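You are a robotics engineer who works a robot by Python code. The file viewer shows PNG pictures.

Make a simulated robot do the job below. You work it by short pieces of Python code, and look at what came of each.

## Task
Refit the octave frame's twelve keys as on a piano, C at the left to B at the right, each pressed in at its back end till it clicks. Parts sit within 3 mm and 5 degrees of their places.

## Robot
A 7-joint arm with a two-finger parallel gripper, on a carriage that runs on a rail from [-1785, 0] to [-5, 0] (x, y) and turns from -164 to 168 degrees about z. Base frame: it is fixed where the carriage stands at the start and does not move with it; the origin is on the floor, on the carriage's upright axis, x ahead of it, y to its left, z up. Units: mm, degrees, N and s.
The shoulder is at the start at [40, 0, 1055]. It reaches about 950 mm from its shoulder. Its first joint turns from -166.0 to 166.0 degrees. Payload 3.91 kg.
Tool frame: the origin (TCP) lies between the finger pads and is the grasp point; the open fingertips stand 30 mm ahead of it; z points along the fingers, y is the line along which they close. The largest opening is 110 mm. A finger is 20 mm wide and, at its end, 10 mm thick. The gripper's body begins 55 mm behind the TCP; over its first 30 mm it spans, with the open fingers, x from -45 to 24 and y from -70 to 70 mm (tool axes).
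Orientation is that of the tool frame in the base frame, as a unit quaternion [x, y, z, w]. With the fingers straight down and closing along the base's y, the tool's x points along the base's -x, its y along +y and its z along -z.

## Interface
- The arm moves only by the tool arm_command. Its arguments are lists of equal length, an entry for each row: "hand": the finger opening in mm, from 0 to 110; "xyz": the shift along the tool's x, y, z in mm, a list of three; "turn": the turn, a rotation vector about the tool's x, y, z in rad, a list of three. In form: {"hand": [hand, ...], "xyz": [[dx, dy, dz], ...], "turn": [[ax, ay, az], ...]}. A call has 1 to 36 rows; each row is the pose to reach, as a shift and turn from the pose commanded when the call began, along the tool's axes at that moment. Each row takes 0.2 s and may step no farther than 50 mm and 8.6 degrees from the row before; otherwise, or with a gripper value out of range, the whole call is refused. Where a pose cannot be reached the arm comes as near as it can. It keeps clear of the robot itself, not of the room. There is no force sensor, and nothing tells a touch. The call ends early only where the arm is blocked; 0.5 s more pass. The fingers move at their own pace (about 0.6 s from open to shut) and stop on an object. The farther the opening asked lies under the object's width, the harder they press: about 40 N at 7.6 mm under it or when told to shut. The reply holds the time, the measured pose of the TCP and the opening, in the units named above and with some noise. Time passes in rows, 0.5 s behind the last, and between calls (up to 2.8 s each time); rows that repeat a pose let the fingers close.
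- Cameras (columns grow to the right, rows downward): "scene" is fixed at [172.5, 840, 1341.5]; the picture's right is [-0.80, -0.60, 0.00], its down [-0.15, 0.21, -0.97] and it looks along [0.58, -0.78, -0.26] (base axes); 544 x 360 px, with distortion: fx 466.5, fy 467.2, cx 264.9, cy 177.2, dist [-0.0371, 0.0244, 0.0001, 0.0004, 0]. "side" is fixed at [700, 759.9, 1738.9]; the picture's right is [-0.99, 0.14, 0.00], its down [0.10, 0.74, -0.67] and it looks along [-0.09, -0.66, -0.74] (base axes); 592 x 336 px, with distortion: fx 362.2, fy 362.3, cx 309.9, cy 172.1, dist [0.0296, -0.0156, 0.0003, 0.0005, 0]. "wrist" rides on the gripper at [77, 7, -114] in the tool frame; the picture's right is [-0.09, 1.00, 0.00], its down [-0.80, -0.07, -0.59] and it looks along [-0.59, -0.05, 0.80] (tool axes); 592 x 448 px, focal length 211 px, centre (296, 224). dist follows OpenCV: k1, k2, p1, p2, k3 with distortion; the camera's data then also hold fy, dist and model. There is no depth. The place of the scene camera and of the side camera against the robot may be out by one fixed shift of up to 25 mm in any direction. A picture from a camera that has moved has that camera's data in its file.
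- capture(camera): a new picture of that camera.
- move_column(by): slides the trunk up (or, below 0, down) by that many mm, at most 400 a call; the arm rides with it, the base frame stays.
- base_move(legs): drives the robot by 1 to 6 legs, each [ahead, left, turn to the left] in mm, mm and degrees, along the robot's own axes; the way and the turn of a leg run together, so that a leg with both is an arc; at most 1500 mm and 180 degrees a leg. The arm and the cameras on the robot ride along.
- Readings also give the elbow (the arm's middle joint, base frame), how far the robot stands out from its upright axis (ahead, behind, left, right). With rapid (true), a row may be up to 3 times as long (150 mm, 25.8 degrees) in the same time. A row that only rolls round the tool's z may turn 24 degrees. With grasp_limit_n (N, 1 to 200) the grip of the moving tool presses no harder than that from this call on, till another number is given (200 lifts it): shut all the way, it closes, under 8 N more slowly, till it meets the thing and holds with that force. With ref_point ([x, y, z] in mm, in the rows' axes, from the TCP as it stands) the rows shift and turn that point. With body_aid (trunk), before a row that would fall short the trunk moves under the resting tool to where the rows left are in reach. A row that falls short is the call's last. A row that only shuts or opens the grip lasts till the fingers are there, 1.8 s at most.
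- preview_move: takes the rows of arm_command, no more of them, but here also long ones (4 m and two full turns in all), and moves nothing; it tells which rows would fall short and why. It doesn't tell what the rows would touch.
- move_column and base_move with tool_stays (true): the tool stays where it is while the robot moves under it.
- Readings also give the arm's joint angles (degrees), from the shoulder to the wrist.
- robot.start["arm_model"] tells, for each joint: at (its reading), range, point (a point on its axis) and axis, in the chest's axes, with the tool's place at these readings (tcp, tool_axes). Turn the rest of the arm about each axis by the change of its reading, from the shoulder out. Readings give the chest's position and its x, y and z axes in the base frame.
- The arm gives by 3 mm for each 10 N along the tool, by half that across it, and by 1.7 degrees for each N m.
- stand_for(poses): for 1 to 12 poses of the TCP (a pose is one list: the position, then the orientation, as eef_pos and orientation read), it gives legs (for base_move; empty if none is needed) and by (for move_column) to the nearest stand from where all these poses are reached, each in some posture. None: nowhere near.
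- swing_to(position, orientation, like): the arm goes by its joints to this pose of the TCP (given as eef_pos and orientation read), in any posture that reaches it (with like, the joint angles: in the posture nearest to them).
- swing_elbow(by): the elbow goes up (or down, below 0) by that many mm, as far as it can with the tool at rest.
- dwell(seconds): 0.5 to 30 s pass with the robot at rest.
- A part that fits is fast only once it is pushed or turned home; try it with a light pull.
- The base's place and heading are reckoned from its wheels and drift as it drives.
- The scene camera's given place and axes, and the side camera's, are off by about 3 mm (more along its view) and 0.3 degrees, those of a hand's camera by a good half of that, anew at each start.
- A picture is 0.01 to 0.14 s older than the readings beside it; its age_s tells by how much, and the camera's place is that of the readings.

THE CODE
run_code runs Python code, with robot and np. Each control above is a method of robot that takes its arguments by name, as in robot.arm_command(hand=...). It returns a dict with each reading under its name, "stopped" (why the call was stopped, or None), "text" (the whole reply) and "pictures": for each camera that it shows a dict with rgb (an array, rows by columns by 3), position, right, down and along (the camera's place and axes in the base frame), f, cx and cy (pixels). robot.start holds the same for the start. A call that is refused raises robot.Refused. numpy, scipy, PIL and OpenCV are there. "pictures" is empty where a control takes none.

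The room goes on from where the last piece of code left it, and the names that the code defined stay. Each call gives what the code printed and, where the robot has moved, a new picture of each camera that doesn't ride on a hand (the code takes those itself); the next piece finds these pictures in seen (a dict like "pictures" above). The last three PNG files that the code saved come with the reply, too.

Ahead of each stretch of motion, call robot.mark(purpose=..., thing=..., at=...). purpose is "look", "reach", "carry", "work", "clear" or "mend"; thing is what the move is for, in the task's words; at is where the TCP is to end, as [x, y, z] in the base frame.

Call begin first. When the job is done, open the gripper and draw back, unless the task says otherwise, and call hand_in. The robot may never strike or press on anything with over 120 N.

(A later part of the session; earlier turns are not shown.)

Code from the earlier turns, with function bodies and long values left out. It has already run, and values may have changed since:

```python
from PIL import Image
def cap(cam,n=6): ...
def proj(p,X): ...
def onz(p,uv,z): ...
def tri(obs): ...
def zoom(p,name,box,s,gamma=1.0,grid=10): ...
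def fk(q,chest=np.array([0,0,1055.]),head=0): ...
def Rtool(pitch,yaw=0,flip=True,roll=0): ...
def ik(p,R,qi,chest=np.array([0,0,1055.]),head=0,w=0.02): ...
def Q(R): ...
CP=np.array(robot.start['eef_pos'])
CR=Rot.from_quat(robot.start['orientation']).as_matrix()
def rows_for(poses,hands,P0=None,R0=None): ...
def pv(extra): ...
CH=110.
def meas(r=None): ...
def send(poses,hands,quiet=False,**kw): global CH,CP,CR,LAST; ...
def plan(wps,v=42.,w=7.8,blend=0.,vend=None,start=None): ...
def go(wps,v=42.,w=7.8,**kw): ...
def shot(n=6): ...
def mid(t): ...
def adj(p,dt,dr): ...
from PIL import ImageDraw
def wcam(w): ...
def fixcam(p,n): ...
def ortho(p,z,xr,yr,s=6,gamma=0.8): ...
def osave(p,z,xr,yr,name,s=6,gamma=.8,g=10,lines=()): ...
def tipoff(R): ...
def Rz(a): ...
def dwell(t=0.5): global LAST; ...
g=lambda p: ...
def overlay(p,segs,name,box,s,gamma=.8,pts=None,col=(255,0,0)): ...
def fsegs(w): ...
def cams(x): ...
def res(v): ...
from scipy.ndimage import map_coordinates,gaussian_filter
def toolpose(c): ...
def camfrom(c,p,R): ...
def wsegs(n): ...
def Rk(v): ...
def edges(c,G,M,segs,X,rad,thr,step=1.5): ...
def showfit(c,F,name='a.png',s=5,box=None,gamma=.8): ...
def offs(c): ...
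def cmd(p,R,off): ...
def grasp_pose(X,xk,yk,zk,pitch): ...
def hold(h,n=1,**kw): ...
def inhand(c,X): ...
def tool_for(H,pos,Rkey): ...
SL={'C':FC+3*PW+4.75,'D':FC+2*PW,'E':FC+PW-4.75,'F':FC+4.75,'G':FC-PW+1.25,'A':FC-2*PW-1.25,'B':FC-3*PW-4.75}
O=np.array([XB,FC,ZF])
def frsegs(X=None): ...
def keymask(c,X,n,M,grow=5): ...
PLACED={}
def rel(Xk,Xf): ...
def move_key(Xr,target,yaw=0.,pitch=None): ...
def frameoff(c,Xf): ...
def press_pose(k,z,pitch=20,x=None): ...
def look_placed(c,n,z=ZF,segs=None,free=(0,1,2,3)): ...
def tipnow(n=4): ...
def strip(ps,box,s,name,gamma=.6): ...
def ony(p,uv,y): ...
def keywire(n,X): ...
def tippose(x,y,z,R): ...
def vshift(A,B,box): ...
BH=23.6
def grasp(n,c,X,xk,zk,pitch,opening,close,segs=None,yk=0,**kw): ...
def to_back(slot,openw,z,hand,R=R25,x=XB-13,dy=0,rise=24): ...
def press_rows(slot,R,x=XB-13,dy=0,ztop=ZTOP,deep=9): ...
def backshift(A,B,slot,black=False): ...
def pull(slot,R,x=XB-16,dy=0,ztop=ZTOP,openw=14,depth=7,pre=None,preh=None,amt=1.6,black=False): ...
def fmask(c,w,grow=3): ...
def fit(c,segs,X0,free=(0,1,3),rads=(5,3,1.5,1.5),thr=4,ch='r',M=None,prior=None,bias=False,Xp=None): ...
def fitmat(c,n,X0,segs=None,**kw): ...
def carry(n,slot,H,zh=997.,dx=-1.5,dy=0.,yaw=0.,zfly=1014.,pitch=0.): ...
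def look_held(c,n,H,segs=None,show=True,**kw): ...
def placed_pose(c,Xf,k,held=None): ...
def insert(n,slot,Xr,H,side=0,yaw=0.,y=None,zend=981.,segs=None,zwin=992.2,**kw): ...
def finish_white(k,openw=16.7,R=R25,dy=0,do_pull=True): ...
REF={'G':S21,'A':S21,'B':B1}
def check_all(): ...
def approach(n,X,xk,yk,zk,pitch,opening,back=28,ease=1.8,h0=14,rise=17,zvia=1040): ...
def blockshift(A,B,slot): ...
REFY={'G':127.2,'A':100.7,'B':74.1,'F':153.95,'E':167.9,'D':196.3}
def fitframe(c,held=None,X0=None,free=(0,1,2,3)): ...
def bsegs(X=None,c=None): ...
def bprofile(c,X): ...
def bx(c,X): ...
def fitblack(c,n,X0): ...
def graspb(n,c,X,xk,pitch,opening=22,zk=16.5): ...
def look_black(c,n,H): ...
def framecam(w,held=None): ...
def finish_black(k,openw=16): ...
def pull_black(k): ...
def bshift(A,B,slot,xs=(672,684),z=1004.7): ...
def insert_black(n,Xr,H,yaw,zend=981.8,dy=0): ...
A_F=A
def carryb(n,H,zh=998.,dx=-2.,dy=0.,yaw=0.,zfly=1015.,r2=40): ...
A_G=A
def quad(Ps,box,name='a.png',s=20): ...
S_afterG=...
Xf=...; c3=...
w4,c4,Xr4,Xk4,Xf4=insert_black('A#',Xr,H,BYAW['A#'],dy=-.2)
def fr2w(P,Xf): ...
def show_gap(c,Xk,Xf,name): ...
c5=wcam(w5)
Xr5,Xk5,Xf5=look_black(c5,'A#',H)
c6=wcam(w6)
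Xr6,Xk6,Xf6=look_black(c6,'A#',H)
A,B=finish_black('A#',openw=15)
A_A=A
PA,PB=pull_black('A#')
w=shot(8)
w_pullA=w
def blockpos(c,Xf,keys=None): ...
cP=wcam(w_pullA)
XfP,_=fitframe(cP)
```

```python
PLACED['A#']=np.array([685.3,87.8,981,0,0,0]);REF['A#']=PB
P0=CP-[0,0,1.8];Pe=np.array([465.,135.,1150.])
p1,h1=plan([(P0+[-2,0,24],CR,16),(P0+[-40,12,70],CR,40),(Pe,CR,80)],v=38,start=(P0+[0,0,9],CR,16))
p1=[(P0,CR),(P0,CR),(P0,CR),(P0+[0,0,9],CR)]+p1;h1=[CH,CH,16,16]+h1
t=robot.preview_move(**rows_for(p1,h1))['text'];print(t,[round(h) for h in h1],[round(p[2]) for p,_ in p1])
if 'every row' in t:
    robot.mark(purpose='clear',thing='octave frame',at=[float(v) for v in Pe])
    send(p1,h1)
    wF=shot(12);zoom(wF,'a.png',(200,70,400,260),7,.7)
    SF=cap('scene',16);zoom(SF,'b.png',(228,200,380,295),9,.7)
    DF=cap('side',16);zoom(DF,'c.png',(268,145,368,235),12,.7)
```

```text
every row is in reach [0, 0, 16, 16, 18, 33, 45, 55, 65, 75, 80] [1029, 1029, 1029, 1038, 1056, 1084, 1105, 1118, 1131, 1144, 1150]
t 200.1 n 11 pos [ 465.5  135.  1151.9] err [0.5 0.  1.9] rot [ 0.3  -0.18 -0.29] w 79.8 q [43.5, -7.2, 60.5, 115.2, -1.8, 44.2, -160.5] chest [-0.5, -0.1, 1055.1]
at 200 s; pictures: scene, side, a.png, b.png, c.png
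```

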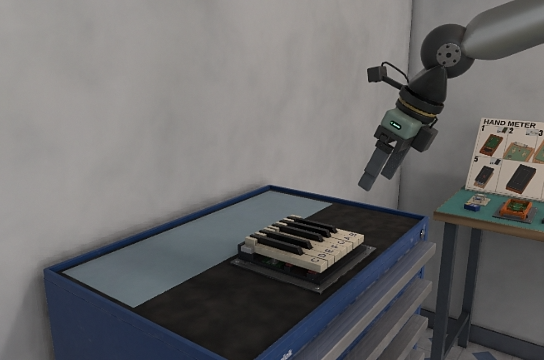

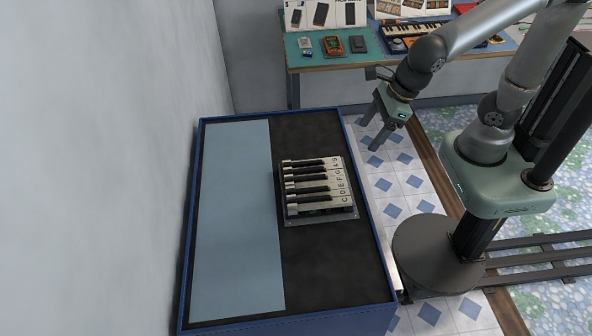

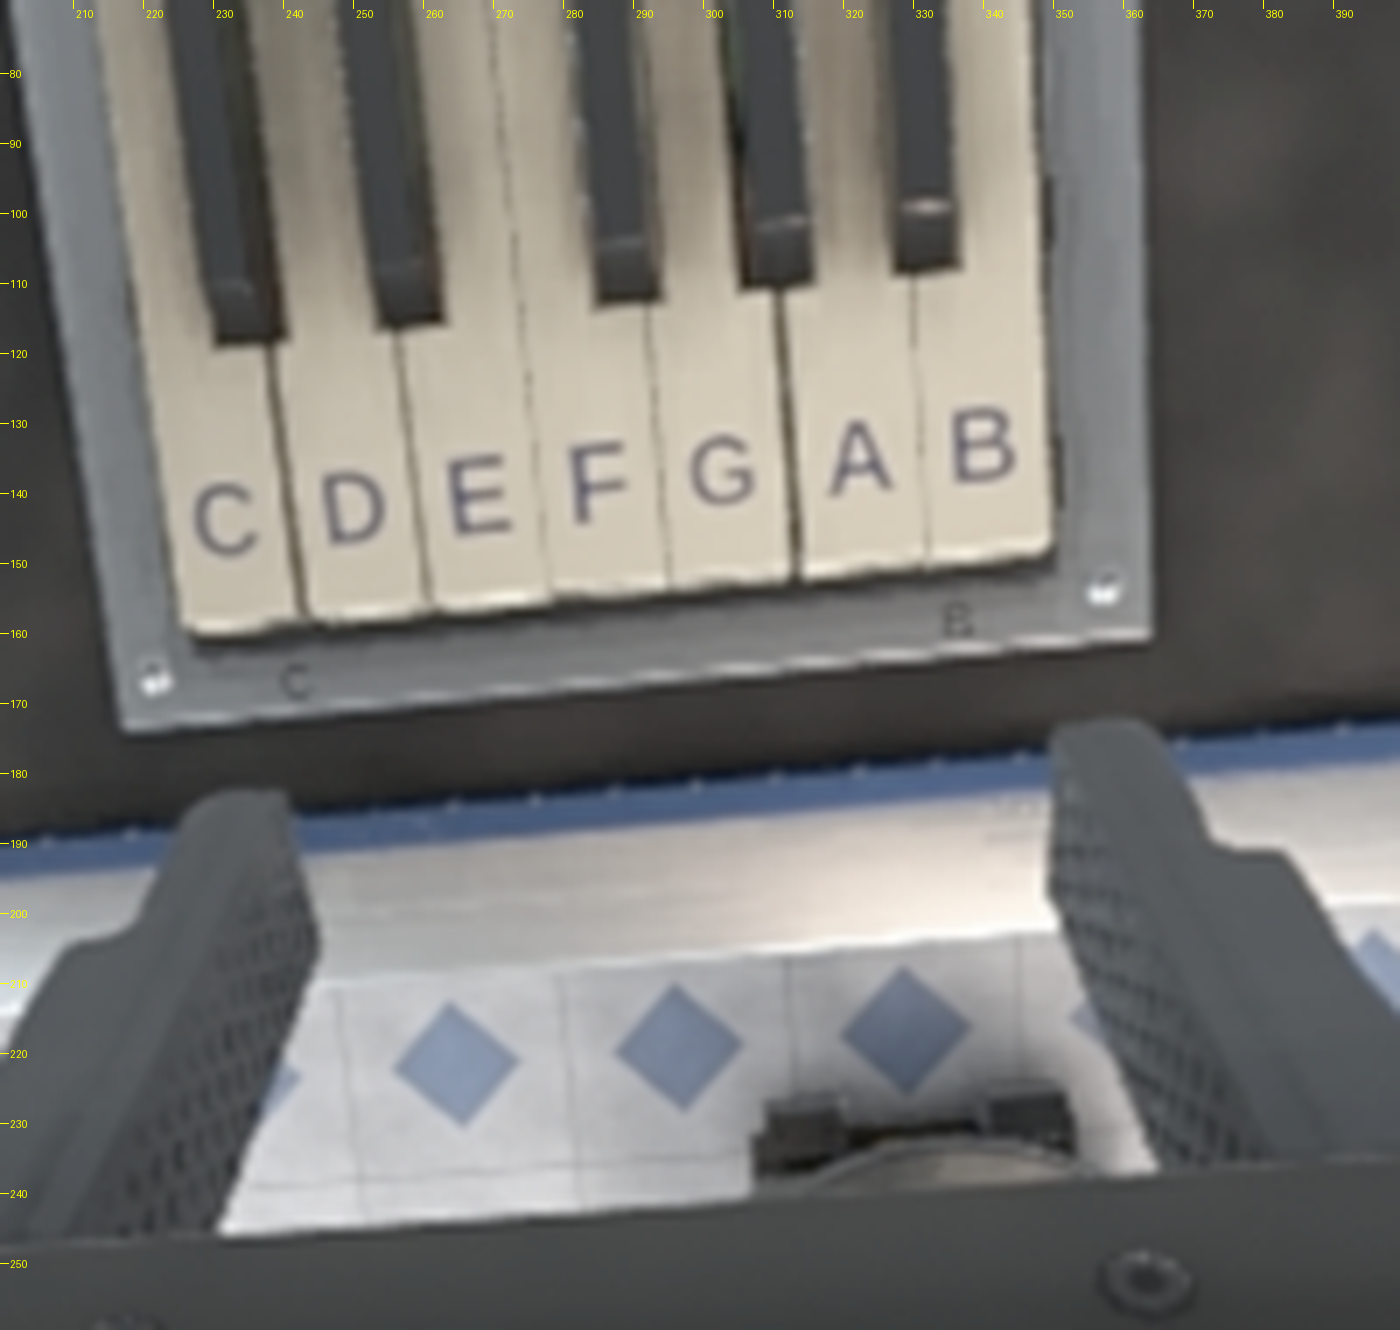

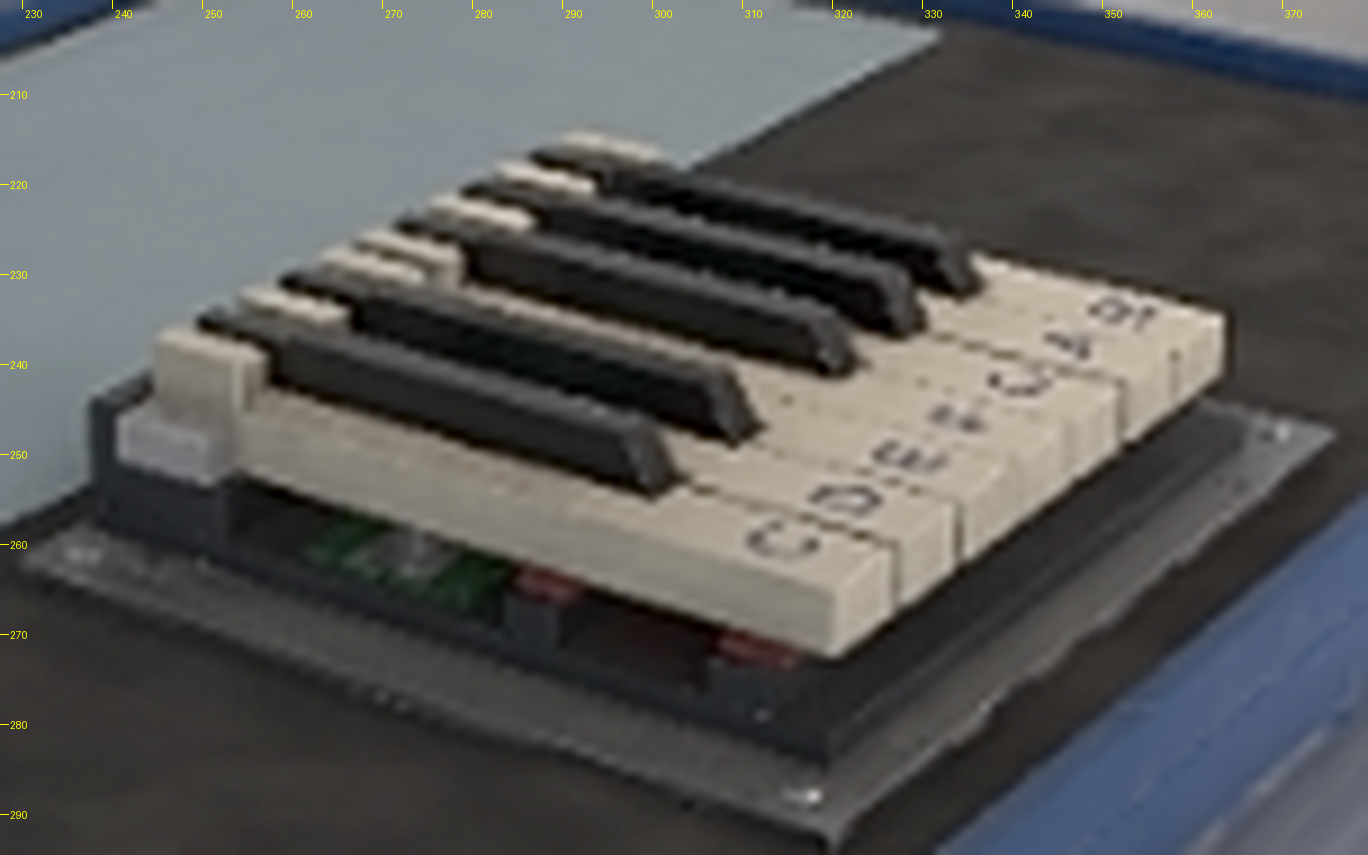

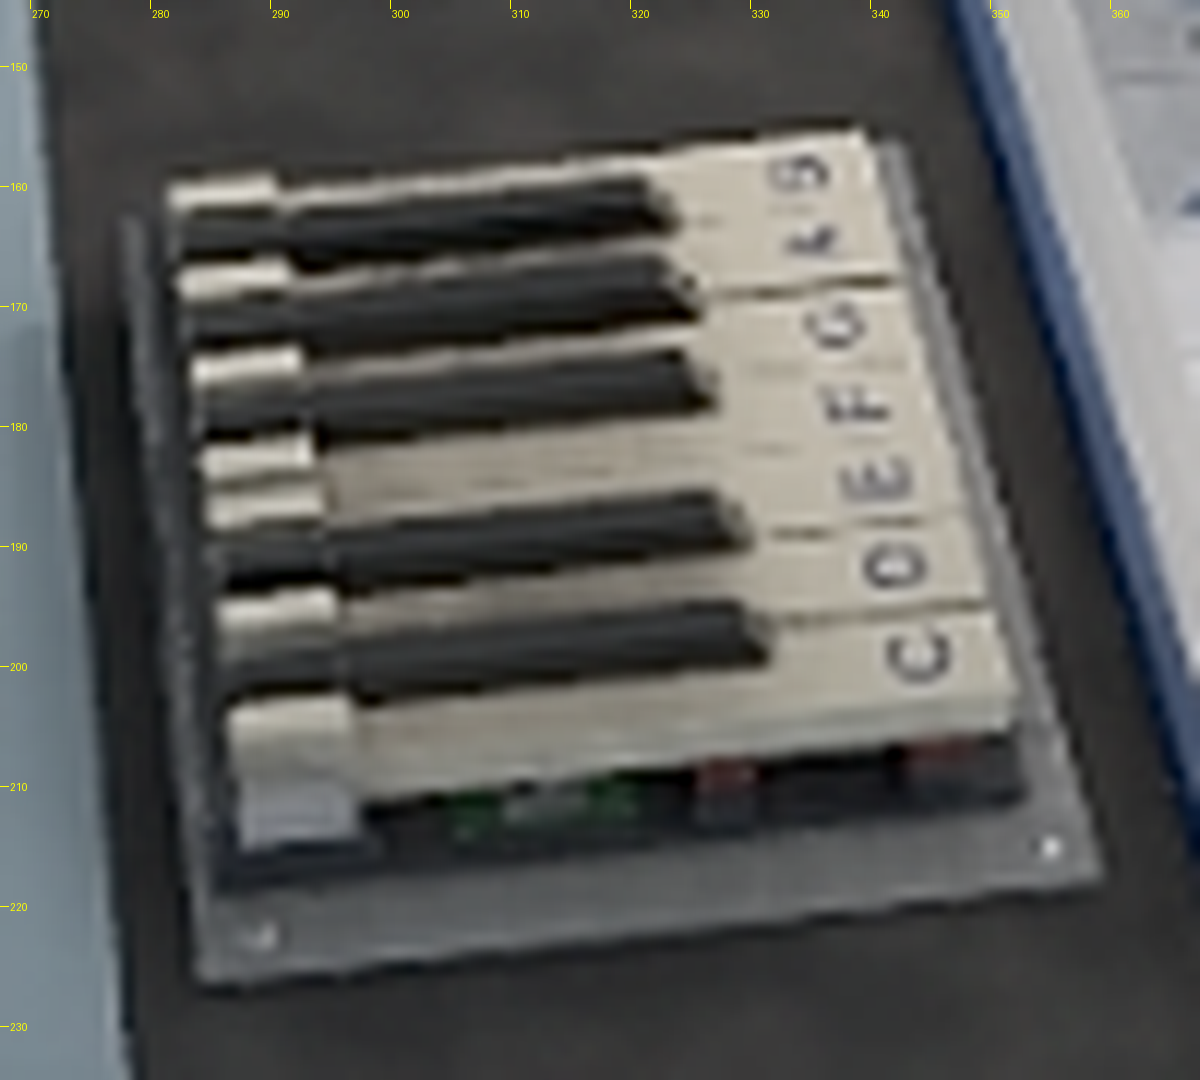

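```python
cF=wcam(wF);XfF,FF=fitframe(cF);print(XfF-np.r_[O,0,0,0]);print(blockpos(cF,XfF))
# rectified top view at the white keys' top level
s=6;xs=np.arange(700,505,-1/s);ys=np.arange(250,48,-1/s);Y_,X_=np.meshgrid(ys,xs)
uv=proj(cF,fr2w(np.c_[X_.ravel(),Y_.ravel(),np.full(X_.size,994.7)],XfF))
img=np.stack([map_coordinates(cF['rgb'][...,i].astype(float),uv[:,::-1].T,order=3).reshape(X_.shape) for i in range(3)],-1)
im=Image.fromarray((255*(np.clip(img,0,255)/255)**.7).astype(np.uint8));d=ImageDraw.Draw(im)
yc=(SL['C']+SL['B'])/2
for i in range(8):
    y=yc+(3.5-i)*23.5;d.line([((250-y)*s,(700-535)*s),((250-y)*s,(700-512)*s)],fill=(255,0,0))
im.save('a.png')
G=img.mean(2);row=G[(700-528)*s:(700-523)*s].mean(0)
from scipy.signal import find_peaks
pk,_=find_peaks(-row,prominence=4);print('gaps at fronts',ys[pk].round(1),'nominal',[round(yc+(3.5-i)*23.5,1) for i in range(8)])
for nm,box,ref in(('C#',(248,232,253,238),REF['C#']),('D#',(257,227,262,233),REF['D#']),('F#',(270,221,275,227),REF['F#']),('G#',(277,217,282,223),REF['G#']),('A#',(285,214,290,219),REF['A#'])):
    print(nm,'shift vs pressed px',round(float(vshift(ref,SF,box)),2))
print('unpressed refs',round(float(vshift(A_F,SF,(270,221,275,227))),2),round(float(vshift(A_G,SF,(277,217,282,223))),2),round(float(vshift(A_A,SF,(285,214,290,219))),2))
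st=robot.start['pictures']
im=Image.new('RGB',(1184,700))
im.paste(Image.fromarray(st['scene']['rgb']),(0,0));im.paste(Image.fromarray(SF['rgb']),(592,0));im.paste(Image.fromarray(st['side']['rgb']),(0,362));im.paste(Image.fromarray(DF['rgb']),(592,362));im.save('b.png')
```

```text
[-1.48 -0.05 -0.54  0.13  0.    0.  ]
{'G': (685.0, 4.15), 'A': (682.2, 4.15), 'B': (682.0, 3.9), 'F': (686.5, 4.2), 'E': (686.05, 4.15), 'D': (685.85, 3.75), 'C': (685.85, 4.25)}
gaps at fronts [233.3 222.8 207.7 201.2 183.3 159.7 137.  112.8 107.3  88.2  78.3  64. ] nominal [231.2, 207.8, 184.2, 160.8, 137.2, 113.8, 90.2, 66.8]
C# shift vs pressed px 0.01
D# shift vs pressed px -0.06
F# shift vs pressed px 0.04
G# shift vs pressed px -0.19
A# shift vs pressed px -0.06
unpressed refs 0.16 -0.08 0.02
at 200 s; pictures: a.png, b.png
```

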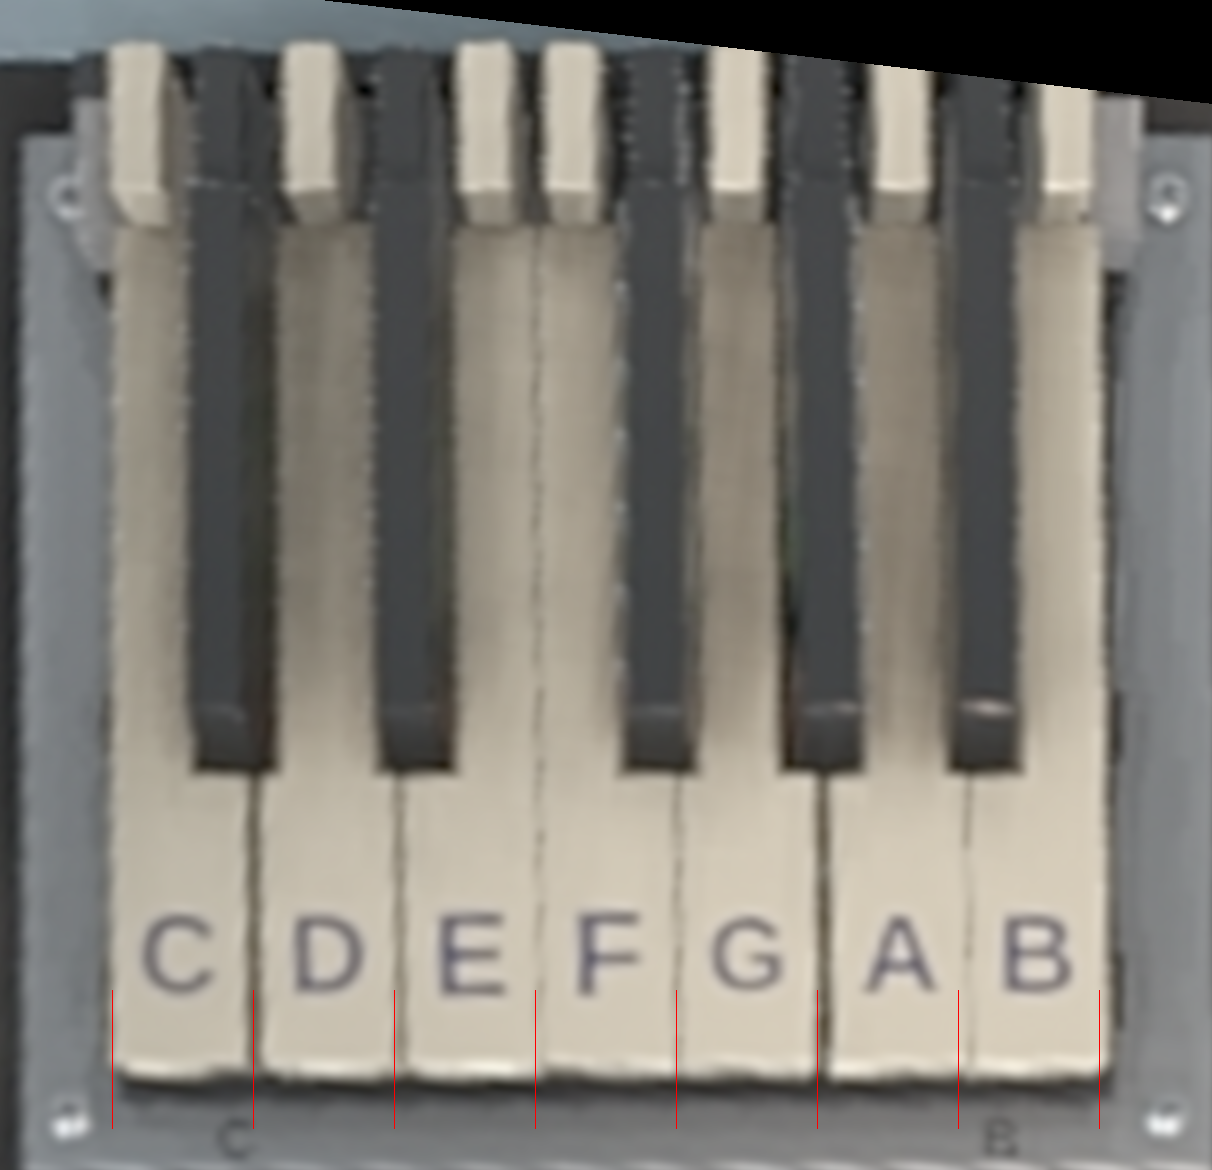

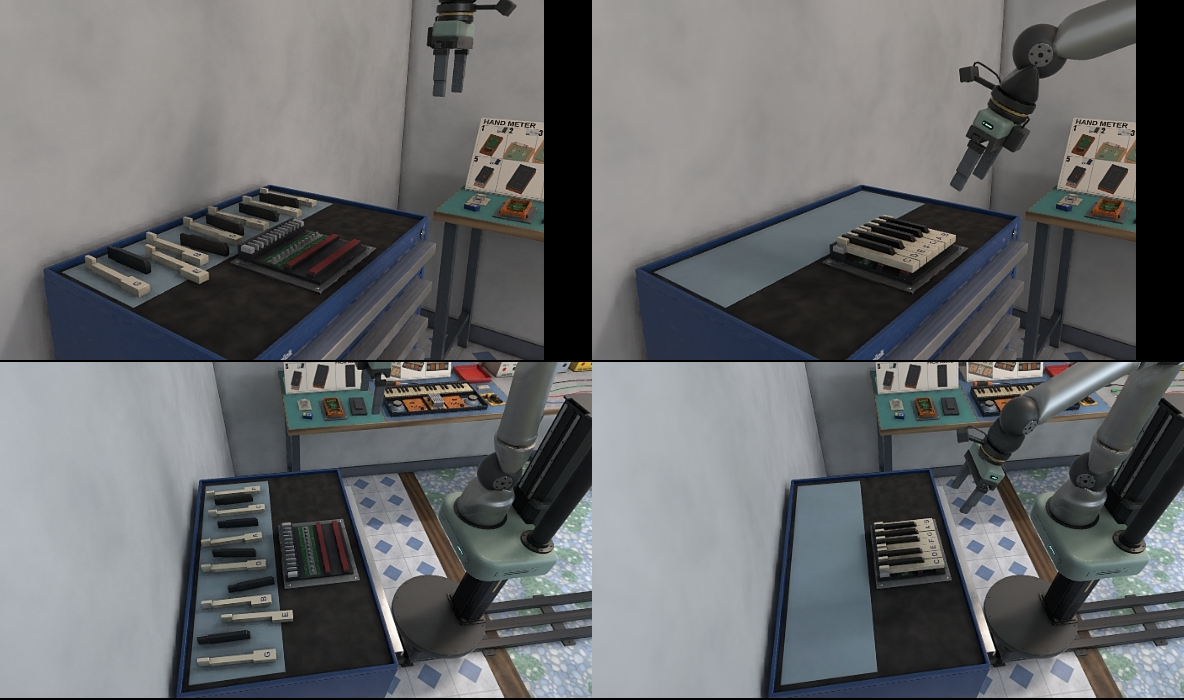

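```python
def pat(P,b):
    g=P['rgb'][b[1]:b[3],b[0]:b[2]].astype(float).mean(2);return (100*g/g[0,0]).round().astype(int)
for nm,b,U,Pp in(('F#',(270,222,275,226),A_F,REF['F#']),('G#',(278,218,282,222),A_G,REF['G#']),('A#',(285,214,289,218),A_A,REF['A#'])):
    print(nm,'unpressed | pressed | now');print(np.hstack([pat(U,b),np.full((4,1),-1),pat(Pp,b),np.full((4,1),-1),pat(SF,b)]))
for nm,b in(('C#',(248,232,253,236)),('D#',(257,228,262,232))):
    print(nm,'pressed | now');print(np.hstack([pat(REF[nm],b),np.full((4,1),-1),pat(SF,b)]))
```

```text
F# unpressed | pressed | now
[[100  94  79  73  54  -1 100  95  93  98  75  -1 100 101 102 102 102]
 [103  96  72  71  75  -1 104 101  94  83  89  -1 100 104  98  80  97]
 [104  61   8  29  62  -1 106  86  57  60  62  -1 100  88  46  39  44]
 [138  78  27   3   0  -1 142  86  28   7  22  -1 121  80  26   5  15]]
G# unpressed | pressed | now
[[100 102 103 105  -1 100 100 102 103  -1 100 100 101 103]
 [103  99  66  52  -1 102 105 104 104  -1 100 104 104 103]
 [ 95  18  22  30  -1 102  82  51  37  -1  99  81  51  35]
 [106  29   2   4  -1 107  28   6  14  -1 112  34   8  14]]
A# unpressed | pressed | now
[[100 103 103 103  -1 100 101 101 101  -1 100 101  99  99]
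 [100 102  91  84  -1  98 100 103 103  -1  99 100 103 103]
 [101  69  32  33  -1  99  98  78  67  -1  99  97  77  67]
 [ 95  39   2   5  -1  97  71  15  15  -1  94  69  15  14]]
C# pressed | now
[[100 100 105 108 111  -1 100 100 100 100 100]
 [ 98  98 107 109 114  -1 100 100 103 104 104]
 [ 96  97 100  76  67  -1 101 105  98  66  57]
 [ 97  80  22  39  50  -1  99  84  16  27  34]]
D# pressed | now
[[100 100 100 101 101  -1 100  98  99 100 100]
 [ 99 101 104 102  95  -1  98 101 103 102  91]
 [ 97 101  66  42  46  -1  98 101  65  37  40]
 [102  91  11   2  18  -1 105  92  11   1  15]]
at 200 s; pictures: none, as the robot has not moved
```

Request:
hand_in()

```text
Handed in.
```

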